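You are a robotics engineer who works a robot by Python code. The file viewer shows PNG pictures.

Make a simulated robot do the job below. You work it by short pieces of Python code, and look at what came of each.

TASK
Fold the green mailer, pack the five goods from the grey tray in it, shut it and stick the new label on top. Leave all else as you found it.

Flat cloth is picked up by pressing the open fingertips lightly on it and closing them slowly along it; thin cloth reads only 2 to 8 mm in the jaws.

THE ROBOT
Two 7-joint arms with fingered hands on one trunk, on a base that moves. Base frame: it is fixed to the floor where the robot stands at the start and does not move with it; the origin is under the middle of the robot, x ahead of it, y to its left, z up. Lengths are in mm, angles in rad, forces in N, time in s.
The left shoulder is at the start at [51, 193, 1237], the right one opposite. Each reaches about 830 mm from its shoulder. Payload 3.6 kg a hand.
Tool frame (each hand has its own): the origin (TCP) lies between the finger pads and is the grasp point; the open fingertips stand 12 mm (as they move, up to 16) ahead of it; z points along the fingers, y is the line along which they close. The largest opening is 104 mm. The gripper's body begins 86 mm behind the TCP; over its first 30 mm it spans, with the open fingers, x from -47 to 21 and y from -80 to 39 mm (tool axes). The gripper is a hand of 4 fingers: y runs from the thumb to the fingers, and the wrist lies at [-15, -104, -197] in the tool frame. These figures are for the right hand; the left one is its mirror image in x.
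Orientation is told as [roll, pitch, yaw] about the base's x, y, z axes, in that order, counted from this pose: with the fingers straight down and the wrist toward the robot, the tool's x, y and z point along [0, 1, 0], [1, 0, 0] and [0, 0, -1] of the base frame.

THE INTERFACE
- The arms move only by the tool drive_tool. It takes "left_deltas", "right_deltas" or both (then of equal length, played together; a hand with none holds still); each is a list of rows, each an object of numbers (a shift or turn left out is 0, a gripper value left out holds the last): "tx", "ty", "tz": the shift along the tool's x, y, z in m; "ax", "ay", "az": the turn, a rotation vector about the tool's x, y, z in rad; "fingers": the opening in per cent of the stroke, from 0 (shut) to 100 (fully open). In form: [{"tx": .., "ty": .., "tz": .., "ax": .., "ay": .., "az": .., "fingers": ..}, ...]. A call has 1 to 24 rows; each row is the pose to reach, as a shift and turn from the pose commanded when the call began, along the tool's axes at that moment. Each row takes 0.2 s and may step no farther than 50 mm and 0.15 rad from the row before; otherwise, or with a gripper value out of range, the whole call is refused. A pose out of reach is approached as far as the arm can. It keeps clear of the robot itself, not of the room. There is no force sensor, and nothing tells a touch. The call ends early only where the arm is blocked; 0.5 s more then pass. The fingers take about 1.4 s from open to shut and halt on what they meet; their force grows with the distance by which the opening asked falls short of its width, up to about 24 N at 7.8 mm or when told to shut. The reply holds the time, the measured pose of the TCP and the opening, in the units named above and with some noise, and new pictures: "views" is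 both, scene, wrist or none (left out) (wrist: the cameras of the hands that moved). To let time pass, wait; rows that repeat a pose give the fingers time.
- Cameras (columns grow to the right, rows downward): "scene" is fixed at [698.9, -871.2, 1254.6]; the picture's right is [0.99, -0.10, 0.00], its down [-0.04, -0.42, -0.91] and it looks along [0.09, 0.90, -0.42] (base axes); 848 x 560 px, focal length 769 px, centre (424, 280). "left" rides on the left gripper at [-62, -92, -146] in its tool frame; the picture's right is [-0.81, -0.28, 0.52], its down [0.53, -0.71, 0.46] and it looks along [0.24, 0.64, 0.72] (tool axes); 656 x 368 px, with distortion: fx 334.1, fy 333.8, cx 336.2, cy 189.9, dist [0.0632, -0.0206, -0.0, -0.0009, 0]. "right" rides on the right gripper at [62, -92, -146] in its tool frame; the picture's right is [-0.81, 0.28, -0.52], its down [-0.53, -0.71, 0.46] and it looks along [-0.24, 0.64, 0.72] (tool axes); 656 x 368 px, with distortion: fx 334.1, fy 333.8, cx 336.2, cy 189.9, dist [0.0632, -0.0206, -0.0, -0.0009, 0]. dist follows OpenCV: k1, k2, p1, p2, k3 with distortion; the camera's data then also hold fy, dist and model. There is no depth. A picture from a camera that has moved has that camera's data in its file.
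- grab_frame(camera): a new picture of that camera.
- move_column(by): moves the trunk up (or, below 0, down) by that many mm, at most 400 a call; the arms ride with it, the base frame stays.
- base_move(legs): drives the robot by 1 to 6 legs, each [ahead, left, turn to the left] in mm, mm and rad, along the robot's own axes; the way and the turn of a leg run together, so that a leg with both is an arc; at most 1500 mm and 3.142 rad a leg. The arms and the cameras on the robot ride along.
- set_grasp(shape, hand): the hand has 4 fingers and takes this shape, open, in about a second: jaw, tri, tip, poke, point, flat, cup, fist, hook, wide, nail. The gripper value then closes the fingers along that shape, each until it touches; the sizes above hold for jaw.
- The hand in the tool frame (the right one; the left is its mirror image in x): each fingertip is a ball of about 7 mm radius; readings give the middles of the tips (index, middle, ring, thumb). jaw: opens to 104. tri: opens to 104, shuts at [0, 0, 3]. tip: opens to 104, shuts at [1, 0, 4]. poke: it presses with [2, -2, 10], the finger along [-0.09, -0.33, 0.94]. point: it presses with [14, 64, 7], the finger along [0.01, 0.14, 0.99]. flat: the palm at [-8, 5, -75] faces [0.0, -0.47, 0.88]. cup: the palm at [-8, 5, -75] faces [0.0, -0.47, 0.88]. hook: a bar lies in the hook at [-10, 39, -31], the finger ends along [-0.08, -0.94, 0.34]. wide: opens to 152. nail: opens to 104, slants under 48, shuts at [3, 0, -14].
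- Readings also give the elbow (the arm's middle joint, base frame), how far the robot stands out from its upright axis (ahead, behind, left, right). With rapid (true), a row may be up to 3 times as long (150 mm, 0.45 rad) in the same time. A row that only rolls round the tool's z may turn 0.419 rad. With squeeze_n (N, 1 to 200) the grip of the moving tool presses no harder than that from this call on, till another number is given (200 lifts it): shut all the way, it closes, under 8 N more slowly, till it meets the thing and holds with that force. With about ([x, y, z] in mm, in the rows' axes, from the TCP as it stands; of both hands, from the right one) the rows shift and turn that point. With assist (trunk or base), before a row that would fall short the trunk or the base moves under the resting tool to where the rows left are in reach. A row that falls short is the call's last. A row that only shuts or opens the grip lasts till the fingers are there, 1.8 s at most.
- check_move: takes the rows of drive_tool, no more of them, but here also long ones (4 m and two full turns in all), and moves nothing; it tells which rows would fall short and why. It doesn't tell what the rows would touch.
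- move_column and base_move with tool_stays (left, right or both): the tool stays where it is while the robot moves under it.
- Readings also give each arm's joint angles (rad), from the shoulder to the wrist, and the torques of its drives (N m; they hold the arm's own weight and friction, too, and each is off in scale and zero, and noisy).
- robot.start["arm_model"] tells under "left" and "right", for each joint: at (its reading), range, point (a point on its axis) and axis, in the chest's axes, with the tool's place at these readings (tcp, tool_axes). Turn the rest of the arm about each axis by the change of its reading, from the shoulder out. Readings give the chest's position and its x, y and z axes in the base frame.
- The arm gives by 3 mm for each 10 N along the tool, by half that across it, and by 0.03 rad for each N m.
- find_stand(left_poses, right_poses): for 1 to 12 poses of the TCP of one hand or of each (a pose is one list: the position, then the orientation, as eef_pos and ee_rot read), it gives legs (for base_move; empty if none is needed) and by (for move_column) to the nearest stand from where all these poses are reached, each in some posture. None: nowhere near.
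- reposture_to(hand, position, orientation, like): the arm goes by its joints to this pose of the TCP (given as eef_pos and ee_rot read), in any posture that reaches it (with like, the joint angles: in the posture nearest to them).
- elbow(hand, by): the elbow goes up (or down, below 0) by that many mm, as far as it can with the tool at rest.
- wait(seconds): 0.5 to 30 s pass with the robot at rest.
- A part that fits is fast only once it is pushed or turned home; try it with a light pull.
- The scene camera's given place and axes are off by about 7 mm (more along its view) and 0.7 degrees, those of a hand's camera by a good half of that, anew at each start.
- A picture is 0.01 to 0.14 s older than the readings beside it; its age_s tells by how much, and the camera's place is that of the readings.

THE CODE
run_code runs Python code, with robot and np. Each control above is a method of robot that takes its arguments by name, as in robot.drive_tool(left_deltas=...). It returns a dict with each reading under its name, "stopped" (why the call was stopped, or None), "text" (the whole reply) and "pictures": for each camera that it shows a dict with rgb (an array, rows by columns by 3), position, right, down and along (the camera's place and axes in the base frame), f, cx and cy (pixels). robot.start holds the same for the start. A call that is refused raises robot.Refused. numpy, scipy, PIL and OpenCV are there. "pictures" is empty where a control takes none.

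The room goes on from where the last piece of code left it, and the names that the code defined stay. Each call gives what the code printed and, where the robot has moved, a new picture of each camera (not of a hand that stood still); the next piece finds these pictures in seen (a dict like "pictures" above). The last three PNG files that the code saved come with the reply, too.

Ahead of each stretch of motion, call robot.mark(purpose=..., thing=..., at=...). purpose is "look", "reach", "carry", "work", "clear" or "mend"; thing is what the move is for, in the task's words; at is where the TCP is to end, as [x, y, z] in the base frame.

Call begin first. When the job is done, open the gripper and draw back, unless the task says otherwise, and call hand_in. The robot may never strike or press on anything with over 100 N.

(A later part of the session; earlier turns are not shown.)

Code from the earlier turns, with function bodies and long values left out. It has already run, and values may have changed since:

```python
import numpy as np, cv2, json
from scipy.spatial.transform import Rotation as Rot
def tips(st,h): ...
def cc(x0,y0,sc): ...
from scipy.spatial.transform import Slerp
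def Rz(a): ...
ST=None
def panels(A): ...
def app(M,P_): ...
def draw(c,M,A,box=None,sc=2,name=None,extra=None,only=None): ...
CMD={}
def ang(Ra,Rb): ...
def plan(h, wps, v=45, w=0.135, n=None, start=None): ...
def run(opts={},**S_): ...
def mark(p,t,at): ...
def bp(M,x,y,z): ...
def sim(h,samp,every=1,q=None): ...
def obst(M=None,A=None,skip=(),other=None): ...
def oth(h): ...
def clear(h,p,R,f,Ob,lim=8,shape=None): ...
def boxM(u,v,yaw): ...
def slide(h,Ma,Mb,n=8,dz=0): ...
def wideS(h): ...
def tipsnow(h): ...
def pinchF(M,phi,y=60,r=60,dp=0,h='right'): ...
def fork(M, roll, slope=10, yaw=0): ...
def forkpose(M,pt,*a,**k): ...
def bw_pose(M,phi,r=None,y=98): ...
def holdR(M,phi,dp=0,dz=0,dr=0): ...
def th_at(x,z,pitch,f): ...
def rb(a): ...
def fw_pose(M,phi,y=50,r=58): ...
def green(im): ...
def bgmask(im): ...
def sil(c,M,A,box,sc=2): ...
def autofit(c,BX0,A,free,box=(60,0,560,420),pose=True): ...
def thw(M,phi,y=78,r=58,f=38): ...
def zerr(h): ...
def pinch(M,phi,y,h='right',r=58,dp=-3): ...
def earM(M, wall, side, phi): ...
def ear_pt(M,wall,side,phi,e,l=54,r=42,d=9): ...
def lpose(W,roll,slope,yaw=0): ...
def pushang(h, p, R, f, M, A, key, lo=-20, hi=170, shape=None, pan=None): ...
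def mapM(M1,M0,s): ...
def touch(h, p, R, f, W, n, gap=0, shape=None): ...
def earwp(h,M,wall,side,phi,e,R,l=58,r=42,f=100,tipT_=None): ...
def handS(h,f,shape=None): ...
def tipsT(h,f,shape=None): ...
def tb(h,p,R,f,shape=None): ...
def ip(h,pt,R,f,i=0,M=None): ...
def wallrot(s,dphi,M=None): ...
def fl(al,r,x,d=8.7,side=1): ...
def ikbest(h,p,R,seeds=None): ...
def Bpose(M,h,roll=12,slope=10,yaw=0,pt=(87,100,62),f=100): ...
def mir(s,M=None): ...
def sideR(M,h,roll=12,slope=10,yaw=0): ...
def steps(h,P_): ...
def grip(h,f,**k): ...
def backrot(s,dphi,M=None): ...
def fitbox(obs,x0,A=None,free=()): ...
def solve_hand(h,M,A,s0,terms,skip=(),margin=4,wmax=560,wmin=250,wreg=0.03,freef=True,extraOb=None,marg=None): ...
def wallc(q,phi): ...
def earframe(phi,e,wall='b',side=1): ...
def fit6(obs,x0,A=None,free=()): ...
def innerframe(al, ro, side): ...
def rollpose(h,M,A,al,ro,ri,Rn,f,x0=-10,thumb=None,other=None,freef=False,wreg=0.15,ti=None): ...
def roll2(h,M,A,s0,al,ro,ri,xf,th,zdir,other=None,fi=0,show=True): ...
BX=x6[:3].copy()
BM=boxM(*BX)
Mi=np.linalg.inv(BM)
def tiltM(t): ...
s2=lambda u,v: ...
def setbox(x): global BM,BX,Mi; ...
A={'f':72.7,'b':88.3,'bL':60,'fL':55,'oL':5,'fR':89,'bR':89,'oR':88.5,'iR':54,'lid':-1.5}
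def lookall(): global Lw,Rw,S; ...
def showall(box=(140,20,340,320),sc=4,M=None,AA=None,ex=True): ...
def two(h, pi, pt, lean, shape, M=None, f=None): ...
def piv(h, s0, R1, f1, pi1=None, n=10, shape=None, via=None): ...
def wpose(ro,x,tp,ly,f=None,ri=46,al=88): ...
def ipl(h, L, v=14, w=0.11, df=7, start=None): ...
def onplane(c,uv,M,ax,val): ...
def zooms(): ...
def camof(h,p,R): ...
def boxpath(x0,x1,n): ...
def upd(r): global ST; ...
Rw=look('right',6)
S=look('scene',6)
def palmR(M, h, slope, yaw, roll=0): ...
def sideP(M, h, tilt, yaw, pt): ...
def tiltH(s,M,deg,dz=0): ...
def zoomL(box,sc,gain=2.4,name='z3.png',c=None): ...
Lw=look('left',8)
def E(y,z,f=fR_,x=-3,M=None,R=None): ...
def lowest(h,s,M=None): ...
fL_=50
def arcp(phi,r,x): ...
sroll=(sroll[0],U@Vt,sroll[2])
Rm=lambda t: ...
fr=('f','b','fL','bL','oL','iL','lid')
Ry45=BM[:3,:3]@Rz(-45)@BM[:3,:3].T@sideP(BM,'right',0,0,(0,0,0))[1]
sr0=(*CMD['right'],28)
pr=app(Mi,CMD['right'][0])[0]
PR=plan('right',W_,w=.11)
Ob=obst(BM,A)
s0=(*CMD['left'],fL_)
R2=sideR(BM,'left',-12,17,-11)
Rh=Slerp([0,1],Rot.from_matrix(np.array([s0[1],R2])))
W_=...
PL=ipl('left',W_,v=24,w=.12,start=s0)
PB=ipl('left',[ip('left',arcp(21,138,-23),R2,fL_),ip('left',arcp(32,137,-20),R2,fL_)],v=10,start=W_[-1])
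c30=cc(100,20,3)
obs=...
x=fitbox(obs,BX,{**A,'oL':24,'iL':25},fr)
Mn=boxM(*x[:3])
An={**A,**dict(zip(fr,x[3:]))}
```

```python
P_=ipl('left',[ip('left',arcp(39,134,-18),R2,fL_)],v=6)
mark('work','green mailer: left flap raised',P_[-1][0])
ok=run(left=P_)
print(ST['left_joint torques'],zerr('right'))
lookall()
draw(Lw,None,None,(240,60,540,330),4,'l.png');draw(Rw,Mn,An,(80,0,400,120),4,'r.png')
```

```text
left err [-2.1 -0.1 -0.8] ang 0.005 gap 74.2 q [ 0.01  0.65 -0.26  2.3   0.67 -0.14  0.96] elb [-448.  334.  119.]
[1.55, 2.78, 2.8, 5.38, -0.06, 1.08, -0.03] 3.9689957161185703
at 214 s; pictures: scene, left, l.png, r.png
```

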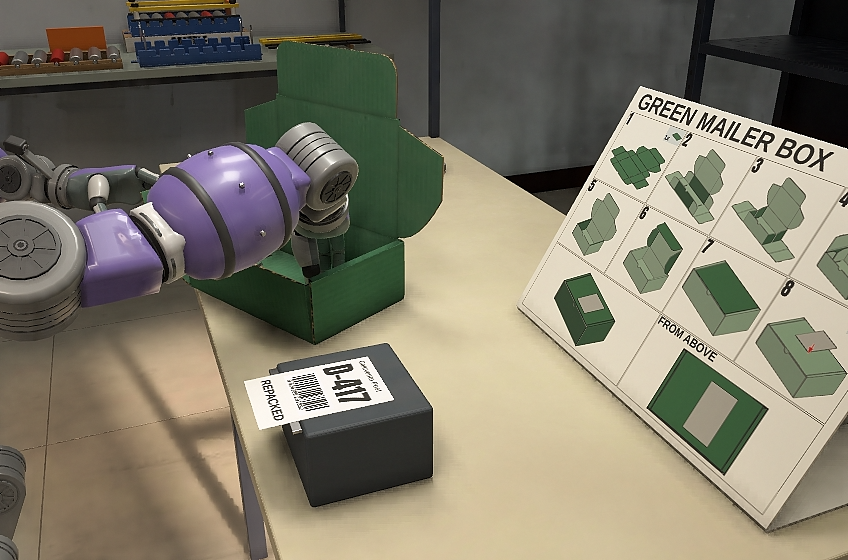

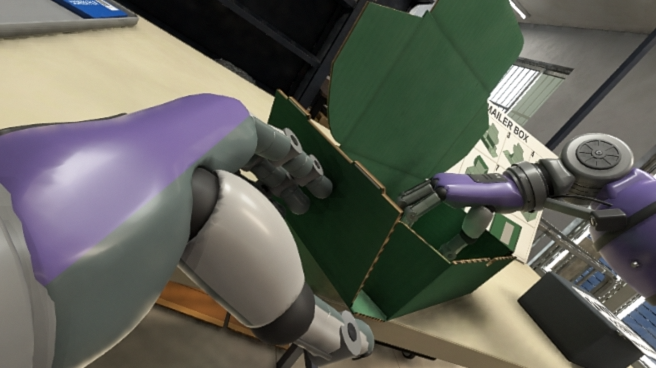

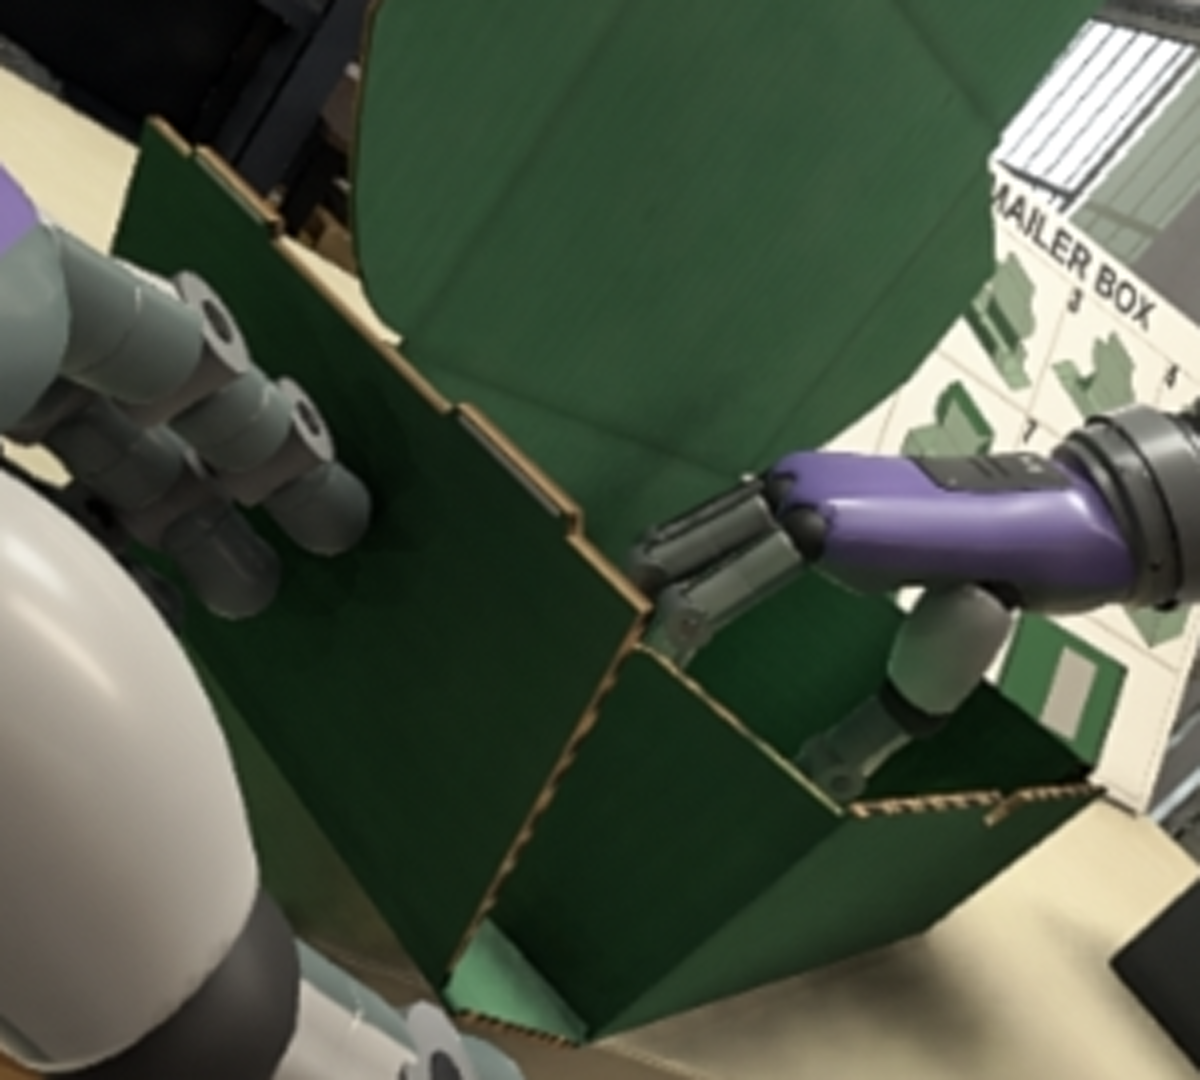

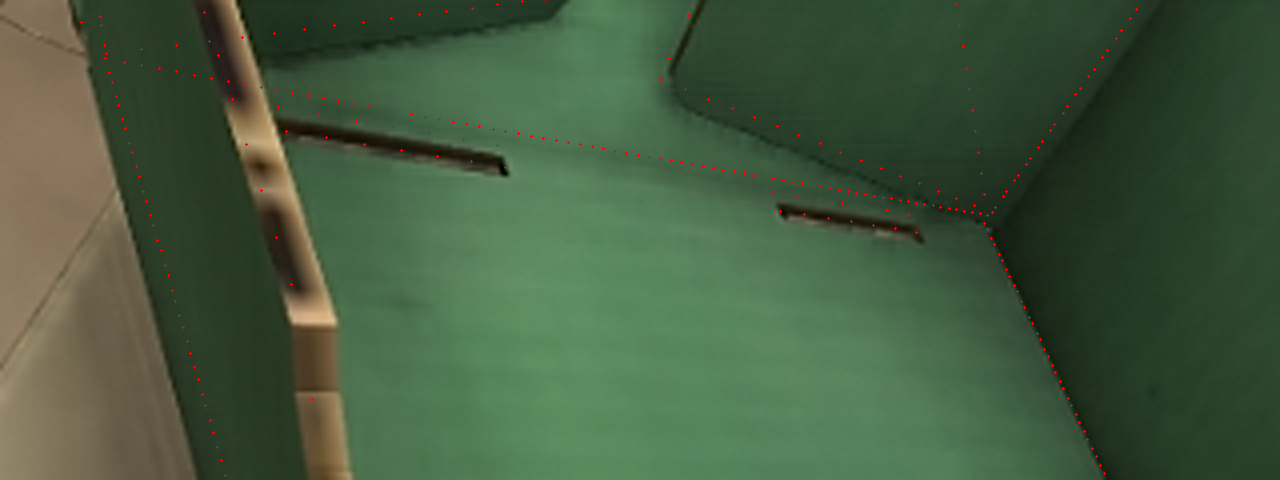

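```python
cl=cc(240,60,4);cr=cc(80,0,4)
obs=[(Rw,cr(553,17),'fL',1),(Rw,cr(672,88),'bL',1),(Rw,cr(993,232),'b',3),(Rw,cr(315,322),'f',3),(Rw,cr(503,158),'sL0',2),(Rw,cr(778,205),'sL1',3),(Rw,cr(916,228),'sL1',2),
(Lw,cl(587,1043),'f',1),(Lw,cl(848,812),'f',2),(Lw,cl(1103,790),'f',6),(Lw,cl(648,608),'iL',3),(Lw,cl(152,119),'iL',2),(Lw,cl(443,1002),'oL',3),(Lw,cl(640,645),'fL',3),(Lw,cl(925,932),'f',0)]+obs[:4]
x=fitbox(obs,BX,{**A,'oL':28,'iL':30,'fL':73,'bL':78},('f','fL','bL','oL','iL'))
Mn=boxM(*x[:3]);An={**A,**dict(zip(('f','fL','bL','oL','iL'),x[3:]))}
print(app(np.linalg.inv(Mn),tips(ST,'left')).round(),pushang('left',*CMD['left'],fL_,Mn,An,'iL',-10,90))
draw(Lw,Mn,An,(240,60,540,330),4,'l.png')
```

```text
[ 121.2 -160.3   28.2] {'f': 84.6, 'fL': 69.8, 'bL': 77.3, 'oL': 23.0, 'iL': 48.4} median 1.6 bad [('oL', 3, 7)]
[[ -22.  225.   85.]
 [ -19.  230.   67.]
 [ -12.  237.   53.]
 [-107.  250.   59.]] (np.float64(46.0), 'f0_9')
at 214 s; pictures: l.png
```

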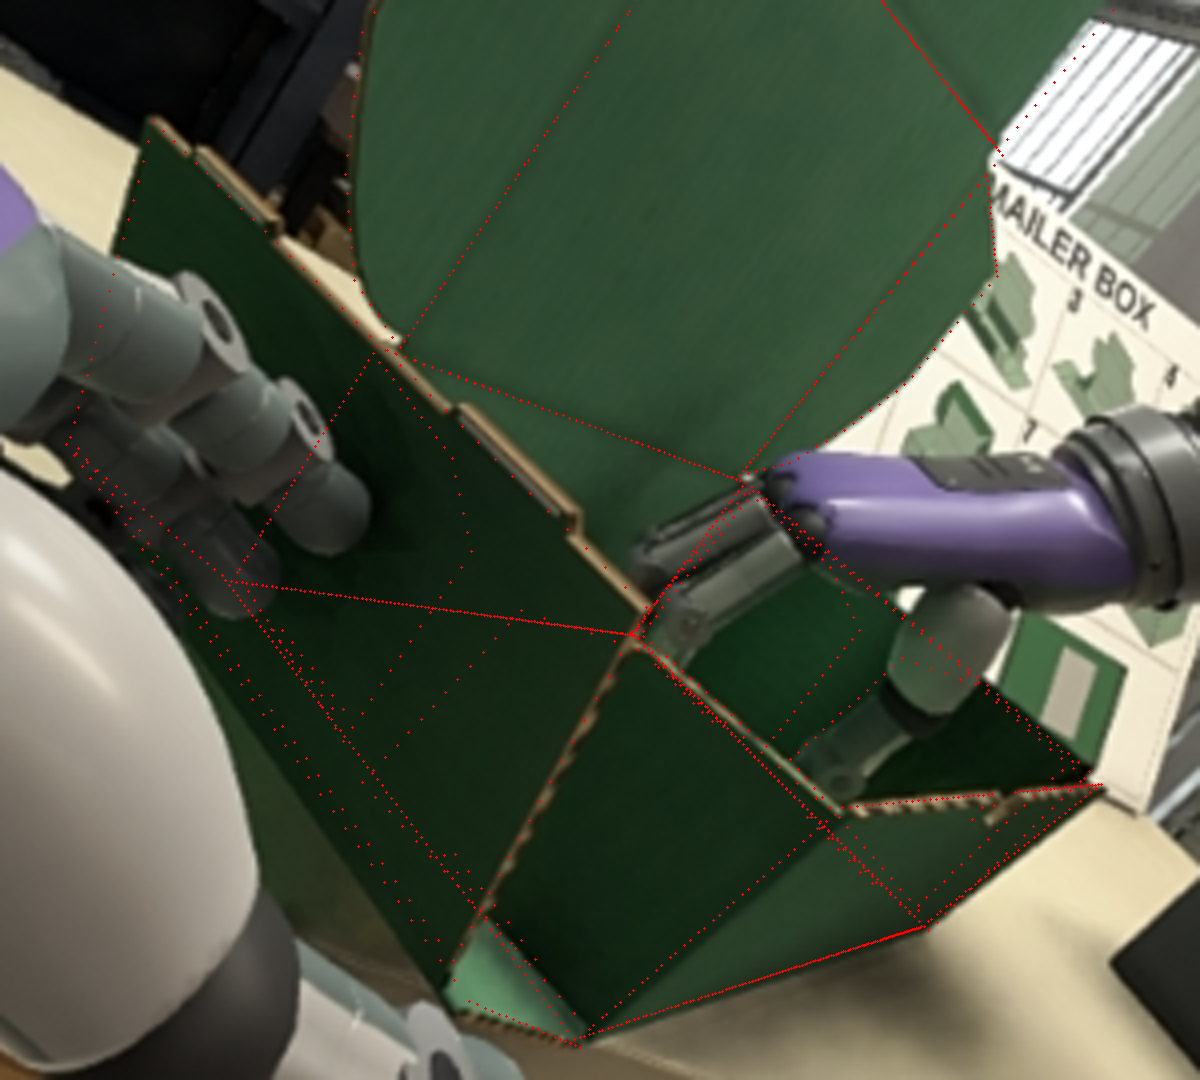

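```python
setbox([121.2,-160,28.4]);A.update(f=84,b=87,fL=70,bL=77,oL=22,iL=48,lid=2)
Rroll=BM[:3,:3]@boxM(75.7,-64.2,20.3)[:3,:3].T@sroll[1]
print((BM[:3,:3].T@Rroll).round(2),ang(CMD['left'][1],Rroll))
def earang(al,ro,key,wall):
    # ear angle at which the inner wall just clears the ear
    o,d,n=innerframe(al,ro,1)
    for e in np.arange(60,100,.5):
        P_=panels({**A,key:e})[key];pts=np.array([P_[2]+(P_[3]-P_[2])*t for t in np.linspace(0,1,6)]+[P_[3]+(P_[4]-P_[3])*t for t in np.linspace(0,1,6)]+[P_[1]+(P_[2]-P_[1])*t for t in np.linspace(0,1,12)])
        s_=(pts-o)@d;h=(pts-o)@n
        if not ((s_<77)&(h>-1.7)&(abs(pts[:,0])<72)).any(): return e
    return 100
for al in (18,22,28,34,40,50,60,70):
    print(al,[(ro,earang(al,ro,'fL','f'),earang(al,ro,'bL','b')) for ro in (105,110,115,120,125,130)])
def ipt(al,ro,ri,x): o,d,n=innerframe(al,ro,1);return o+d*ri+n*8.5+[x,0,0]
sl=Slerp([0,1],Rot.from_matrix(np.array([CMD['left'][1],Rroll])));Rm=lambda t:sl(t).as_matrix()
WT=[]
for al,ro,ri,x_,t in [(22,70,55,-15,.2),(22,92,54,-8,.45),(22,112,53,-3,.7),(22,126,52,0,.85)]:
    s=ip('left',ipt(al,ro,ri,x_),Rm(t),fL_);WT.append(s);print(tb('left',*s),clear('left',*s,obst(BM,{**A,'oL':al,'iL':ro},other=oth('right')),25))
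sim('left',ipl('left',WT),2)
```

```text
[[ 0.93  0.32  0.15]
 [ 0.32 -0.59 -0.74]
 [-0.15  0.74 -0.66]] 1.0966942027050002
18 [(105, np.float64(60.0), np.float64(60.0)), (110, np.float64(60.0), np.float64(60.0)), (115, np.float64(60.0), np.float64(60.0)), (120, np.float64(60.0), np.float64(60.0)), (125, np.float64(72.0), np.float64(70.0)), (130, np.float64(79.5), np.float64(79.0))]
22 [(105, np.float64(60.0), np.float64(60.0)), (110, np.float64(60.0), np.float64(60.0)), (115, np.float64(60.0), np.float64(60.0)), (120, np.float64(64.5), np.float64(61.0)), (125, np.float64(78.0), np.float64(75.0)), (130, np.float64(84.0), np.float64(83.5))]
28 [(105, np.float64(60.0), np.float64(60.0)), (110, np.float64(60.0), np.float64(60.0)), (115, np.float64(60.0), np.float64(60.0)), (120, np.float64(72.0), np.float64(67.5)), (125, np.float64(88.0), np.float64(83.0)), (130, np.float64(91.0), np.float64(90.5))]
34 [(105, np.float64(60.0), np.float64(60.0)), (110, np.float64(60.0), np.float64(60.0)), (115, np.float64(65.5), np.float64(61.0)), (120, np.float64(80.0), np.float64(74.5)), (125, 100, 100), (130, 100, 100)]
40 [(105, np.float64(60.0), np.float64(60.0)), (110, np.float64(60.0), np.float64(60.0)), (115, np.float64(72.5), np.float64(66.5)), (120, np.float64(89.5), np.float64(82.0)), (125, 100, 100), (130, 100, 100)]
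50 [(105, np.float64(60.0), np.float64(60.0)), (110, np.float64(69.0), np.float64(61.0)), (115, np.float64(85.5), np.float64(75.0)), (120, 100, 100), (125, 100, 100), (130, 100, 100)]
60 [(105, np.float64(62.0), np.float64(60.0)), (110, np.float64(76.5), np.float64(60.0)), (115, 100, 100), (120, 100, 100), (125, 100, 100), (130, 100, 100)]
70 [(105, np.float64(60.0), np.float64(60.0)), (110, np.float64(60.0), np.float64(60.0)), (115, 100, 100), (120, 100, 100), (125, 100, 100), (130, 100, 100)]
[[-15, 202, 90], [-7, 207, 76], [2, 215, 63], [-92, 233, 52]] W284 iL:f0_9 0
[[-8, 181, 88], [3, 186, 77], [15, 195, 68], [-72, 219, 36]] W297 oL:th_9 19, iL:f0_9 0
[[-3, 163, 80], [11, 168, 72], [25, 177, 67], [-50, 210, 17]] W313 table:th_9 22, fL:f0_9 19, oL:th_9 13, iL:f1_9 -1
[[0, 153, 70], [15, 159, 65], [30, 167, 63], [-36, 206, 5]] W324 table:th_9 3, fL:f0_9 11, bL:f0_9 15, oL:th_8 17, iL:f1_9 -1
  1 [ 0.07  0.64 -0.28  2.29  0.62 -0.16  0.91] e0 m0.23 j4 elb [-437.  330.  109.] wr [-192.  177.   97.]
  3 [ 0.17  0.65 -0.35  2.25  0.54 -0.17  0.82] e0 m0.26 j4 elb [-413.  332.  103.] wr [-173.  170.   98.]
  5 [ 0.26  0.67 -0.41  2.21  0.48 -0.16  0.74] e0 m0.30 j4 elb [-390.  336.  101.] wr [-157.  165.   97.]
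  7 [ 0.34  0.7  -0.47  2.17  0.41 -0.14  0.65] e0 m0.34 j4 elb [-370.  340.  103.] wr [-143.  162.   93.]
  9 [ 0.41  0.72 -0.54  2.12  0.35 -0.12  0.58] e0 m0.39 j4 elb [-352.  344.  104.] wr [-130.  159.   89.]
  10 [ 0.45  0.72 -0.57  2.1   0.32 -0.1   0.54] e0 m0.41 j4 elb [-344.  345.  105.] wr [-124.  157.   87.]
at 214 s; pictures: none, as the robot has not moved
```

```python
WT=[]
for al,ro,ri,x_,t in [(22,70,55,-16,.18),(22,92,55,-11,.4),(22,112,54,-7,.6),(23,125,53,-5,.72)]:
    s=ip('left',ipt(al,ro,ri,x_),Rm(t),fL_);WT.append(s);print(tb('left',*s),clear('left',*s,obst(BM,{**A,'oL':al,'iL':ro},other=oth('right')),25))
P_=ipl('left',WT,v=11,w=.1)
mark('work','green mailer: left inner wall rolled over the ears',P_[-1][0])
ok=run(left=P_)
print(ST['left_joint torques'],zerr('right'),app(Mi,tips(ST,'left')).round())
lookall()
draw(Lw,BM,{**A,'oL':23,'iL':125,'fL':79,'bL':79},None,2,'l.png');draw(Rw,Mn,An,(80,0,400,120),4,'r.png');draw(S,None,None,(80,120,340,360),4,'s.png')
```

```text
[[-16, 202, 90], [-8, 207, 75], [0, 215, 63], [-94, 232, 54]] W282 iL:f0_9 0
[[-11, 180, 89], [0, 185, 77], [11, 194, 67], [-78, 217, 39]] W294 oL:th_9 18, iL:f1_9 0
[[-7, 162, 80], [6, 168, 71], [19, 177, 65], [-61, 206, 22]] W309 fL:f0_9 18, oL:th_9 7, iL:f1_9 -2
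[[-5, 152, 72], [9, 157, 65], [23, 166, 60], [-51, 200, 10]] W319 table:th_9 14, fL:f0_9 7, bL:f1_9 16, oL:th_8 11, iL:f1_9 -3
left err [-1.3  0.1  1.8] ang 0.013 gap 74.8 q [ 0.39  0.67 -0.53  2.12  0.35 -0.12  0.58] elb [-356.  335.   97.]
[3.24, 3.13, 2.52, 2.21, -0.09, -0.17, 0.0] 4.3689957161185475 [[ -6. 152.  74.]
 [  8. 156.  69.]
 [ 23. 167.  63.]
 [-51. 200.  10.]]
at 217 s; pictures: scene, left, l.png, r.png, s.png
```

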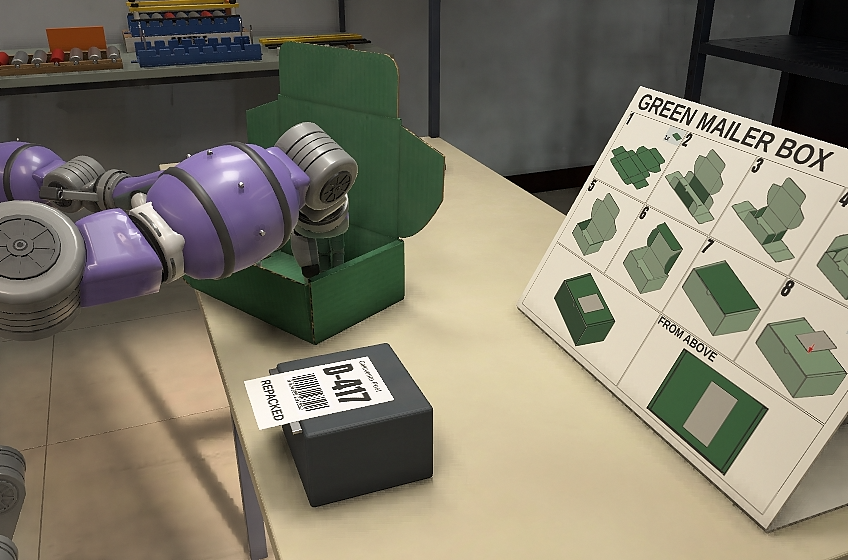

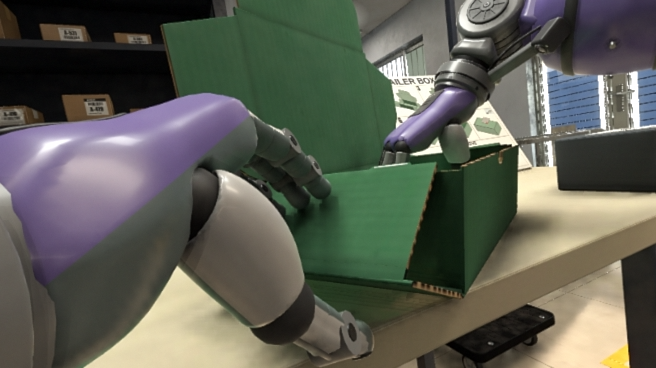

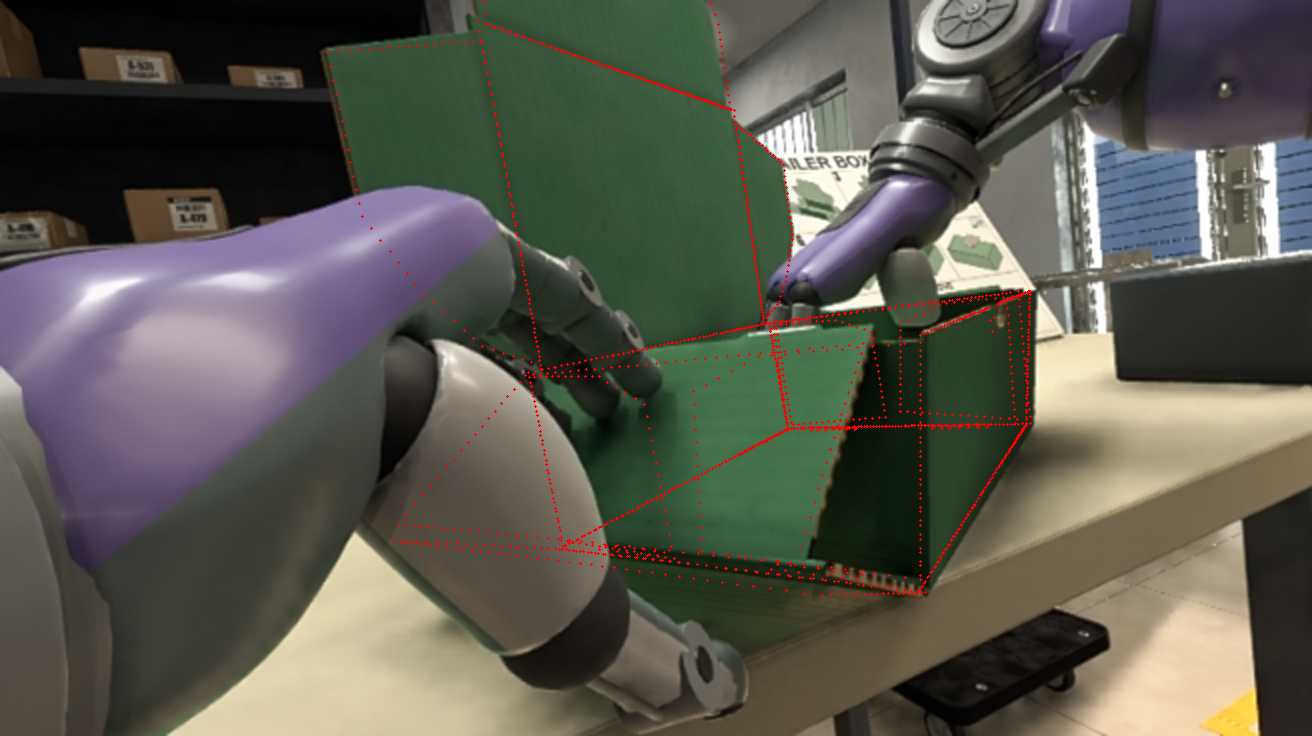

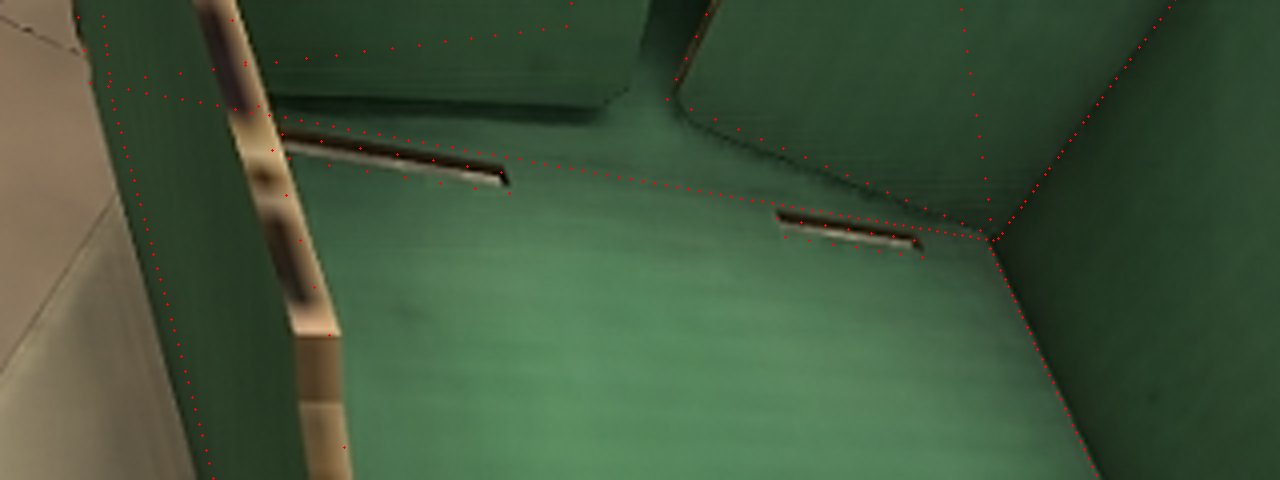

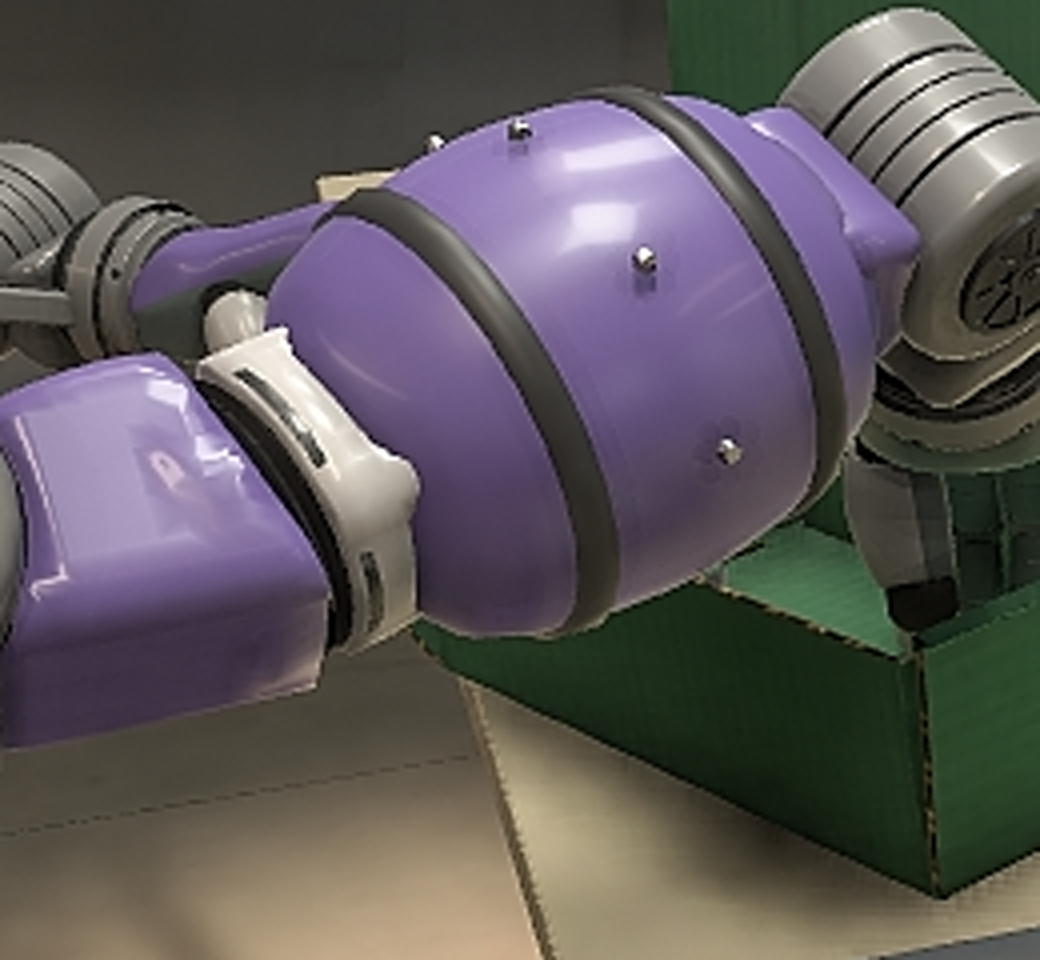

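```python
obs=[(Rw,cr(598,112),'fL',1),(Rw,cr(678,104),'bL',1),(Rw,cr(995,240),'b',3),(Rw,cr(317,334),'f',3),(Rw,cr(503,168),'sL0',2),(Rw,cr(778,211),'sL1',3),(Rw,cr(914,238),'sL1',2),
(Lw,s2(925,594),'f',1),(Lw,s2(926,336),'f',2),(Lw,s2(1036,290),'f',6),(Lw,s2(870,326),'iL',3),(Lw,s2(836,571),'oL',3),(Lw,s2(1034,426),'f',0),(Lw,s2(811,556),'iL',0)]+obs[-4:]
fr2=('f','fL','bL','oL','iL')
x=fitbox(obs,BX,{**A,'oL':28,'iL':120,'fL':80,'bL':78},fr2)
An={**A,**dict(zip(fr2,x[3:]))};o,d,n=innerframe(An['oL'],An['iL'],1);Pt=app(Mi,tips(ST,'left'));print(((Pt-o)@d).round(),((Pt-o)@n).round())
WT=[]
for al,ro,ri,x_,t in [(34,118,54,-2,.8),(43,112,53,2,.9),(52,107,52,6,1)]:
    s=ip('left',ipt(al,ro,ri,x_),Rm(t),fL_);WT.append(s);print(tb('left',*s),clear('left',*s,obst(BM,{**A,'oL':al,'iL':ro,'fL':83,'bL':83},other=oth('right')),25))
P_=ipl('left',WT,v=8,w=.1)
mark('work','green mailer: left side wall raised',P_[-1][0])
ok=run(left=P_)
print(ST['left_joint torques'],zerr('right'),app(Mi,tips(ST,'left')).round())
lookall()
draw(Lw,BM,{**A,'oL':52,'iL':107,'fL':84,'bL':84},None,2,'l.png');draw(Rw,Mn,An,(80,0,400,120),4,'r.png')
```

```text
[ 119.7 -160.4   28.7] {'f': 85.1, 'fL': 84.9, 'bL': 79.4, 'oL': 26.7, 'iL': 121.2} median 2.6 bad [('bL', 1, 6), ('sL0', 2, 4), ('iL', 0, 8)]
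[ 49.  43.  31. -25.] [  7.   5.   6. -22.]
[[-2, 141, 83], [13, 146, 77], [28, 155, 74], [-42, 191, 18]] W315 table:th_9 13, fL:f0_9 15, bL:f1_9 15, oL:th_7 12, iL:f1_9 -3
[[2, 132, 90], [18, 137, 85], [33, 145, 84], [-30, 185, 23]] W315 table:th_9 17, fL:f0_9 19, bL:f1_9 12, oL:th_7 16, iL:f1_9 -1
[[6, 121, 94], [22, 126, 92], [37, 134, 92], [-18, 178, 27]] W317 table:th_9 21, fL:f0_9 25, bL:f1_9 12, oL:th_6 19, iL:f1_9 -0
left err [-1.9 -1.3 -1.6] ang 0.002 gap 74.0 q [ 0.6   0.69 -0.65  2.1   0.28 -0.22  0.47] elb [-308.  334.  103.]
[5.78, 2.83, 3.95, 3.95, -0.02, 0.72, 0.1] 3.9689957161185703 [[  4. 120.  92.]
 [ 20. 126.  90.]
 [ 35. 133.  91.]
 [-19. 177.  25.]]
at 219 s; pictures: scene, left, l.png, r.png
```

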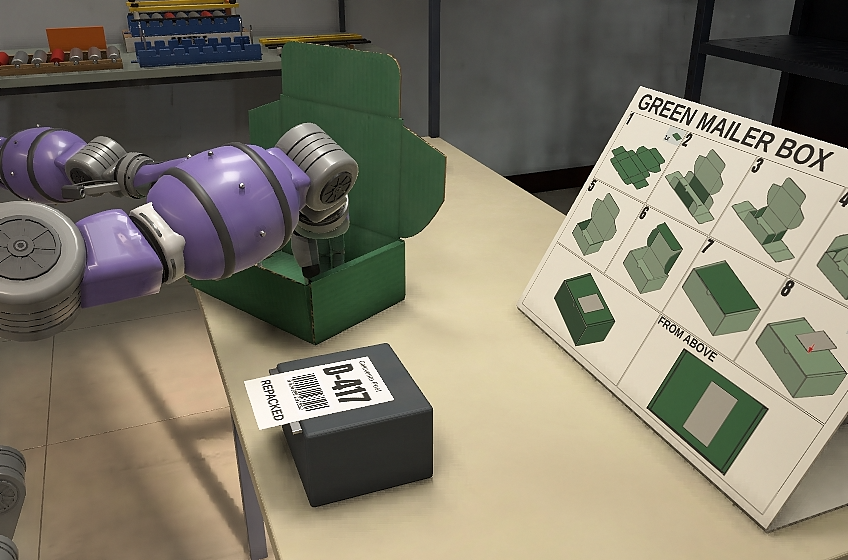

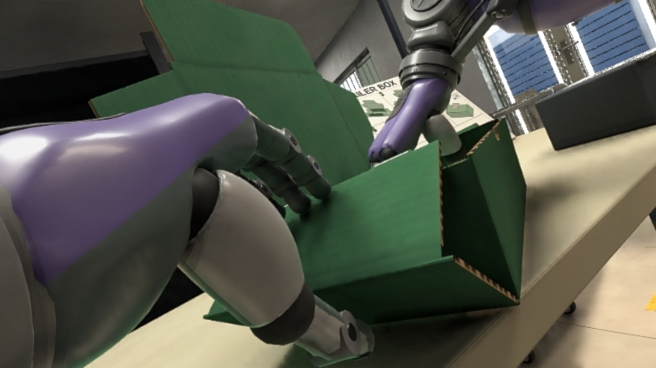

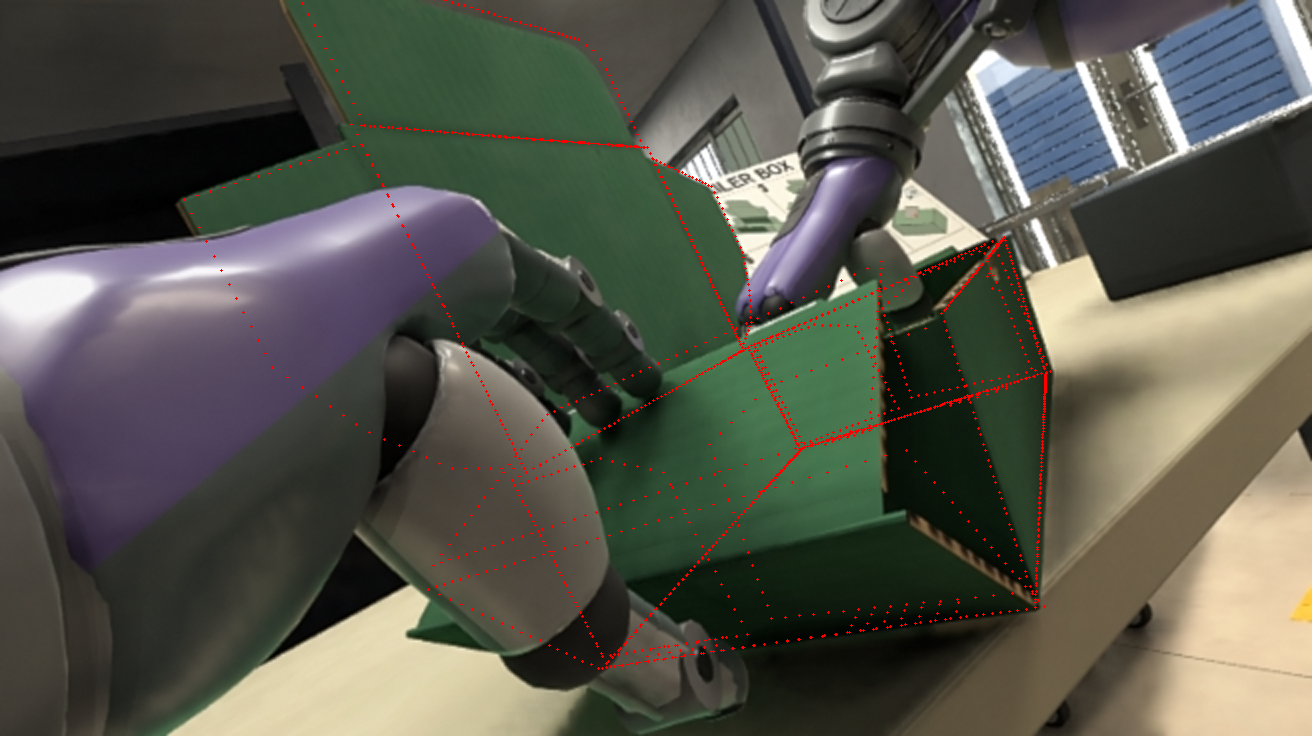

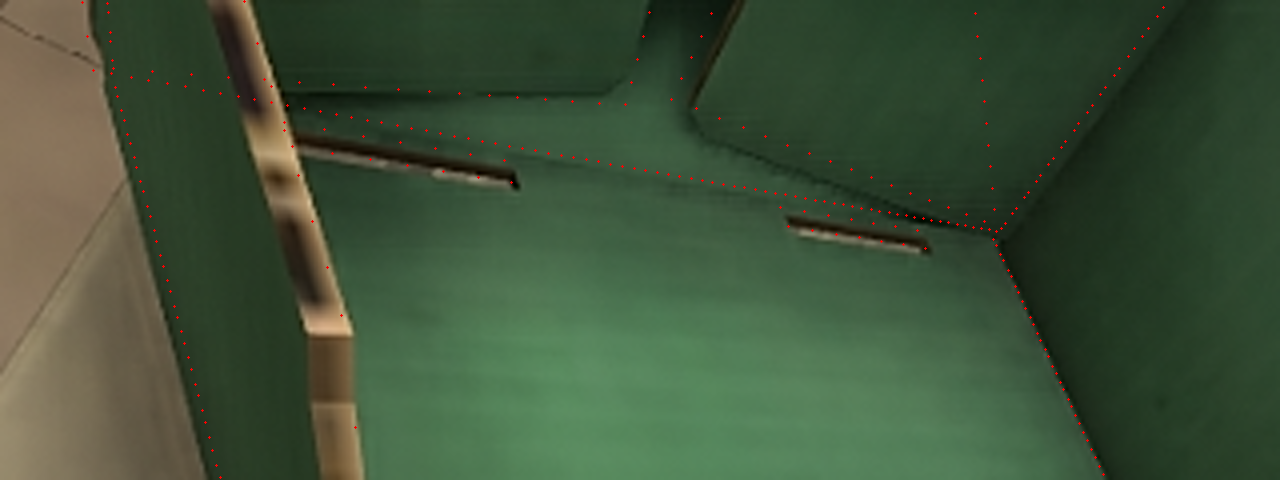

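```python
obs=[(Rw,cr(612,92),'fL',1),(Rw,cr(693,112),'bL',1),(Rw,cr(1003,243),'b',3),(Rw,cr(329,332),'f',3),(Rw,cr(515,175),'sL0',2),(Rw,cr(788,218),'sL1',3),(Rw,cr(926,243),'sL1',2),
(Lw,s2(1038,606),'f',1),(Lw,s2(940,314),'f',2),(Lw,s2(1003,238),'f',6),(Lw,s2(878,281),'iL',3),(Lw,s2(908,513),'oL',3),(Lw,s2(1051,373),'f',0),(Lw,s2(884,488),'iL',0),(Lw,s2(407,633),'oL',2)]
x=fitbox(obs,BX,{**A,'oL':42,'iL':112,'fL':83,'bL':82},fr2)
setbox((x[:3]+np.array([122,-160.5,28.7]))/2);A.update(dict(zip(fr2,x[3:])));o,d,n=innerframe(A['oL'],A['iL'],1);Pt=app(Mi,tips(ST,'left'));print(((Pt-o)@d).round(),((Pt-o)@n).round())
f1=39;D1=np.linalg.norm(np.subtract(*tipsT('left',f1)[[0,3]]));print(D1)
def vpose(al,ro,ri,xi,xt,lean,f=f1):
    pi=ipt(al,ro,ri,xi);D=np.linalg.norm(np.subtract(*tipsT('left',f)[[0,3]]))
    rs_=np.arange(15,76,.25);T=np.array([fl(al,r_,xt,9) for r_ in rs_]);dd=np.linalg.norm(T-pi,axis=1)
    i=np.abs(dd-D).argmin() if dd.min()>D else np.where(dd<=D)[0][0]
    s=two('left',pi,T[i],lean,'wide',f=f)
    print((al,ro),'r%.0f dD%.0f'%(rs_[i],dd[i]-D),tb('left',*s),clear('left',*s,obst(BM,{**A,'oL':al,'iL':ro,'fL':88,'bL':88},other=oth('right')),16),np.round((BM[:3,:3].T@s[1])[:,2],2));return s
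WV=[vpose(45,110,58,6,-16,(.2,-.75,-.6)),vpose(58,106,55,10,-10,(.25,-.7,-.65)),vpose(73,104,52,14,-4,(.3,-.6,-.75)),vpose(87,106,49,18,2,(.34,-.45,-.82))]
sim('left',ipl('left',WV),3)
```

```text
[ 122.6 -161.7   28. ] {'f': 83.8, 'fL': 82.2, 'bL': 80.2, 'oL': 41.9, 'iL': 113.1} median 1.5 bad [('f', 1, 5), ('iL', 0, 7), ('oL', 2, 6)]
[ 65.  58.  52. -16.] [  7.   8.  11. -30.]
74.53301030415984
(45, 110) r70 dD0 [[6, 125, 94], [22, 131, 91], [37, 139, 92], [-16, 176, 43]] W292 bL:f1_9 14, oL:th_8 -1, iL:f0_9 0 [ 0.16 -0.67 -0.72]
(58, 106) r57 dD-0 [[10, 108, 96], [26, 115, 94], [40, 124, 96], [-10, 158, 43]] W298 bL:f1_9 13, oL:th_9 0, iL:f0_9 0 [ 0.24 -0.67 -0.7 ]
(73, 104) r50 dD-0 [[14, 88, 91], [30, 94, 92], [44, 103, 96], [-4, 143, 45]] W291 fL:th_9 15, oL:th_9 0, iL:f0_9 0 [ 0.29 -0.57 -0.77]
(87, 106) r41 dD-0 [[18, 69, 79], [33, 76, 82], [47, 84, 88], [2, 131, 41]] W294 fL:th_9 7, bL:th_9 3, oL:th_9 0, iL:f0_9 0 [ 0.34 -0.45 -0.83]
  1 [ 0.61  0.68 -0.63  2.15  0.28 -0.32  0.48] e0 m0.37 j4 elb [-305.  334.  102.] wr [-99. 131. 128.]
  4 [ 0.61  0.57 -0.62  2.15  0.16 -0.43  0.45] e0 m0.36 j4 elb [-302.  304.   83.] wr [-98. 106. 136.]
  7 [ 0.78  0.49 -0.73  2.14  0.11 -0.73  0.37] e0 m0.38 j4 elb [-256.  280.   82.] wr [-80.  66. 165.]
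  8 [ 0.84  0.46 -0.77  2.12  0.09 -0.82  0.34] e0 m0.40 j4 elb [-241.  270.   84.] wr [-74.  51. 173.]
at 219 s; pictures: none, as the robot has not moved
```

```python
P_=ipl('left',WV,v=11,w=.11,df=6);print([round(a[2]) for a in P_])
mark('work','green mailer: left side wall raised',P_[-1][0])
ok=run(left=P_+[P_[-1]])
print(ST['left_joint torques'],zerr('right'),app(Mi,tips(ST,'left')).round())
lookall();showall(box=(100,100,440,380),sc=3.4,M=BM,AA={**A,'oL':87,'iL':106,'fL':88,'bL':88})
```

```text
[44, 39, 39, 39, 39, 39, 39, 39, 39]
left err [-3.7 -0.1  7.2] ang 0.018 gap 37.9 q [ 0.83  0.46 -0.77  2.13  0.1  -0.82  0.34] elb [-243.  272.   87.]
[3.79, 1.54, 0.41, 0.33, 0.53, -0.64, 0.02] 3.9689957161185703 [[ 11.  79.  82.]
 [ 27.  86.  85.]
 [ 39.  99.  86.]
 [  3. 124.  54.]]
at 221 s; pictures: scene, left, s.png, r.png, l.png
```

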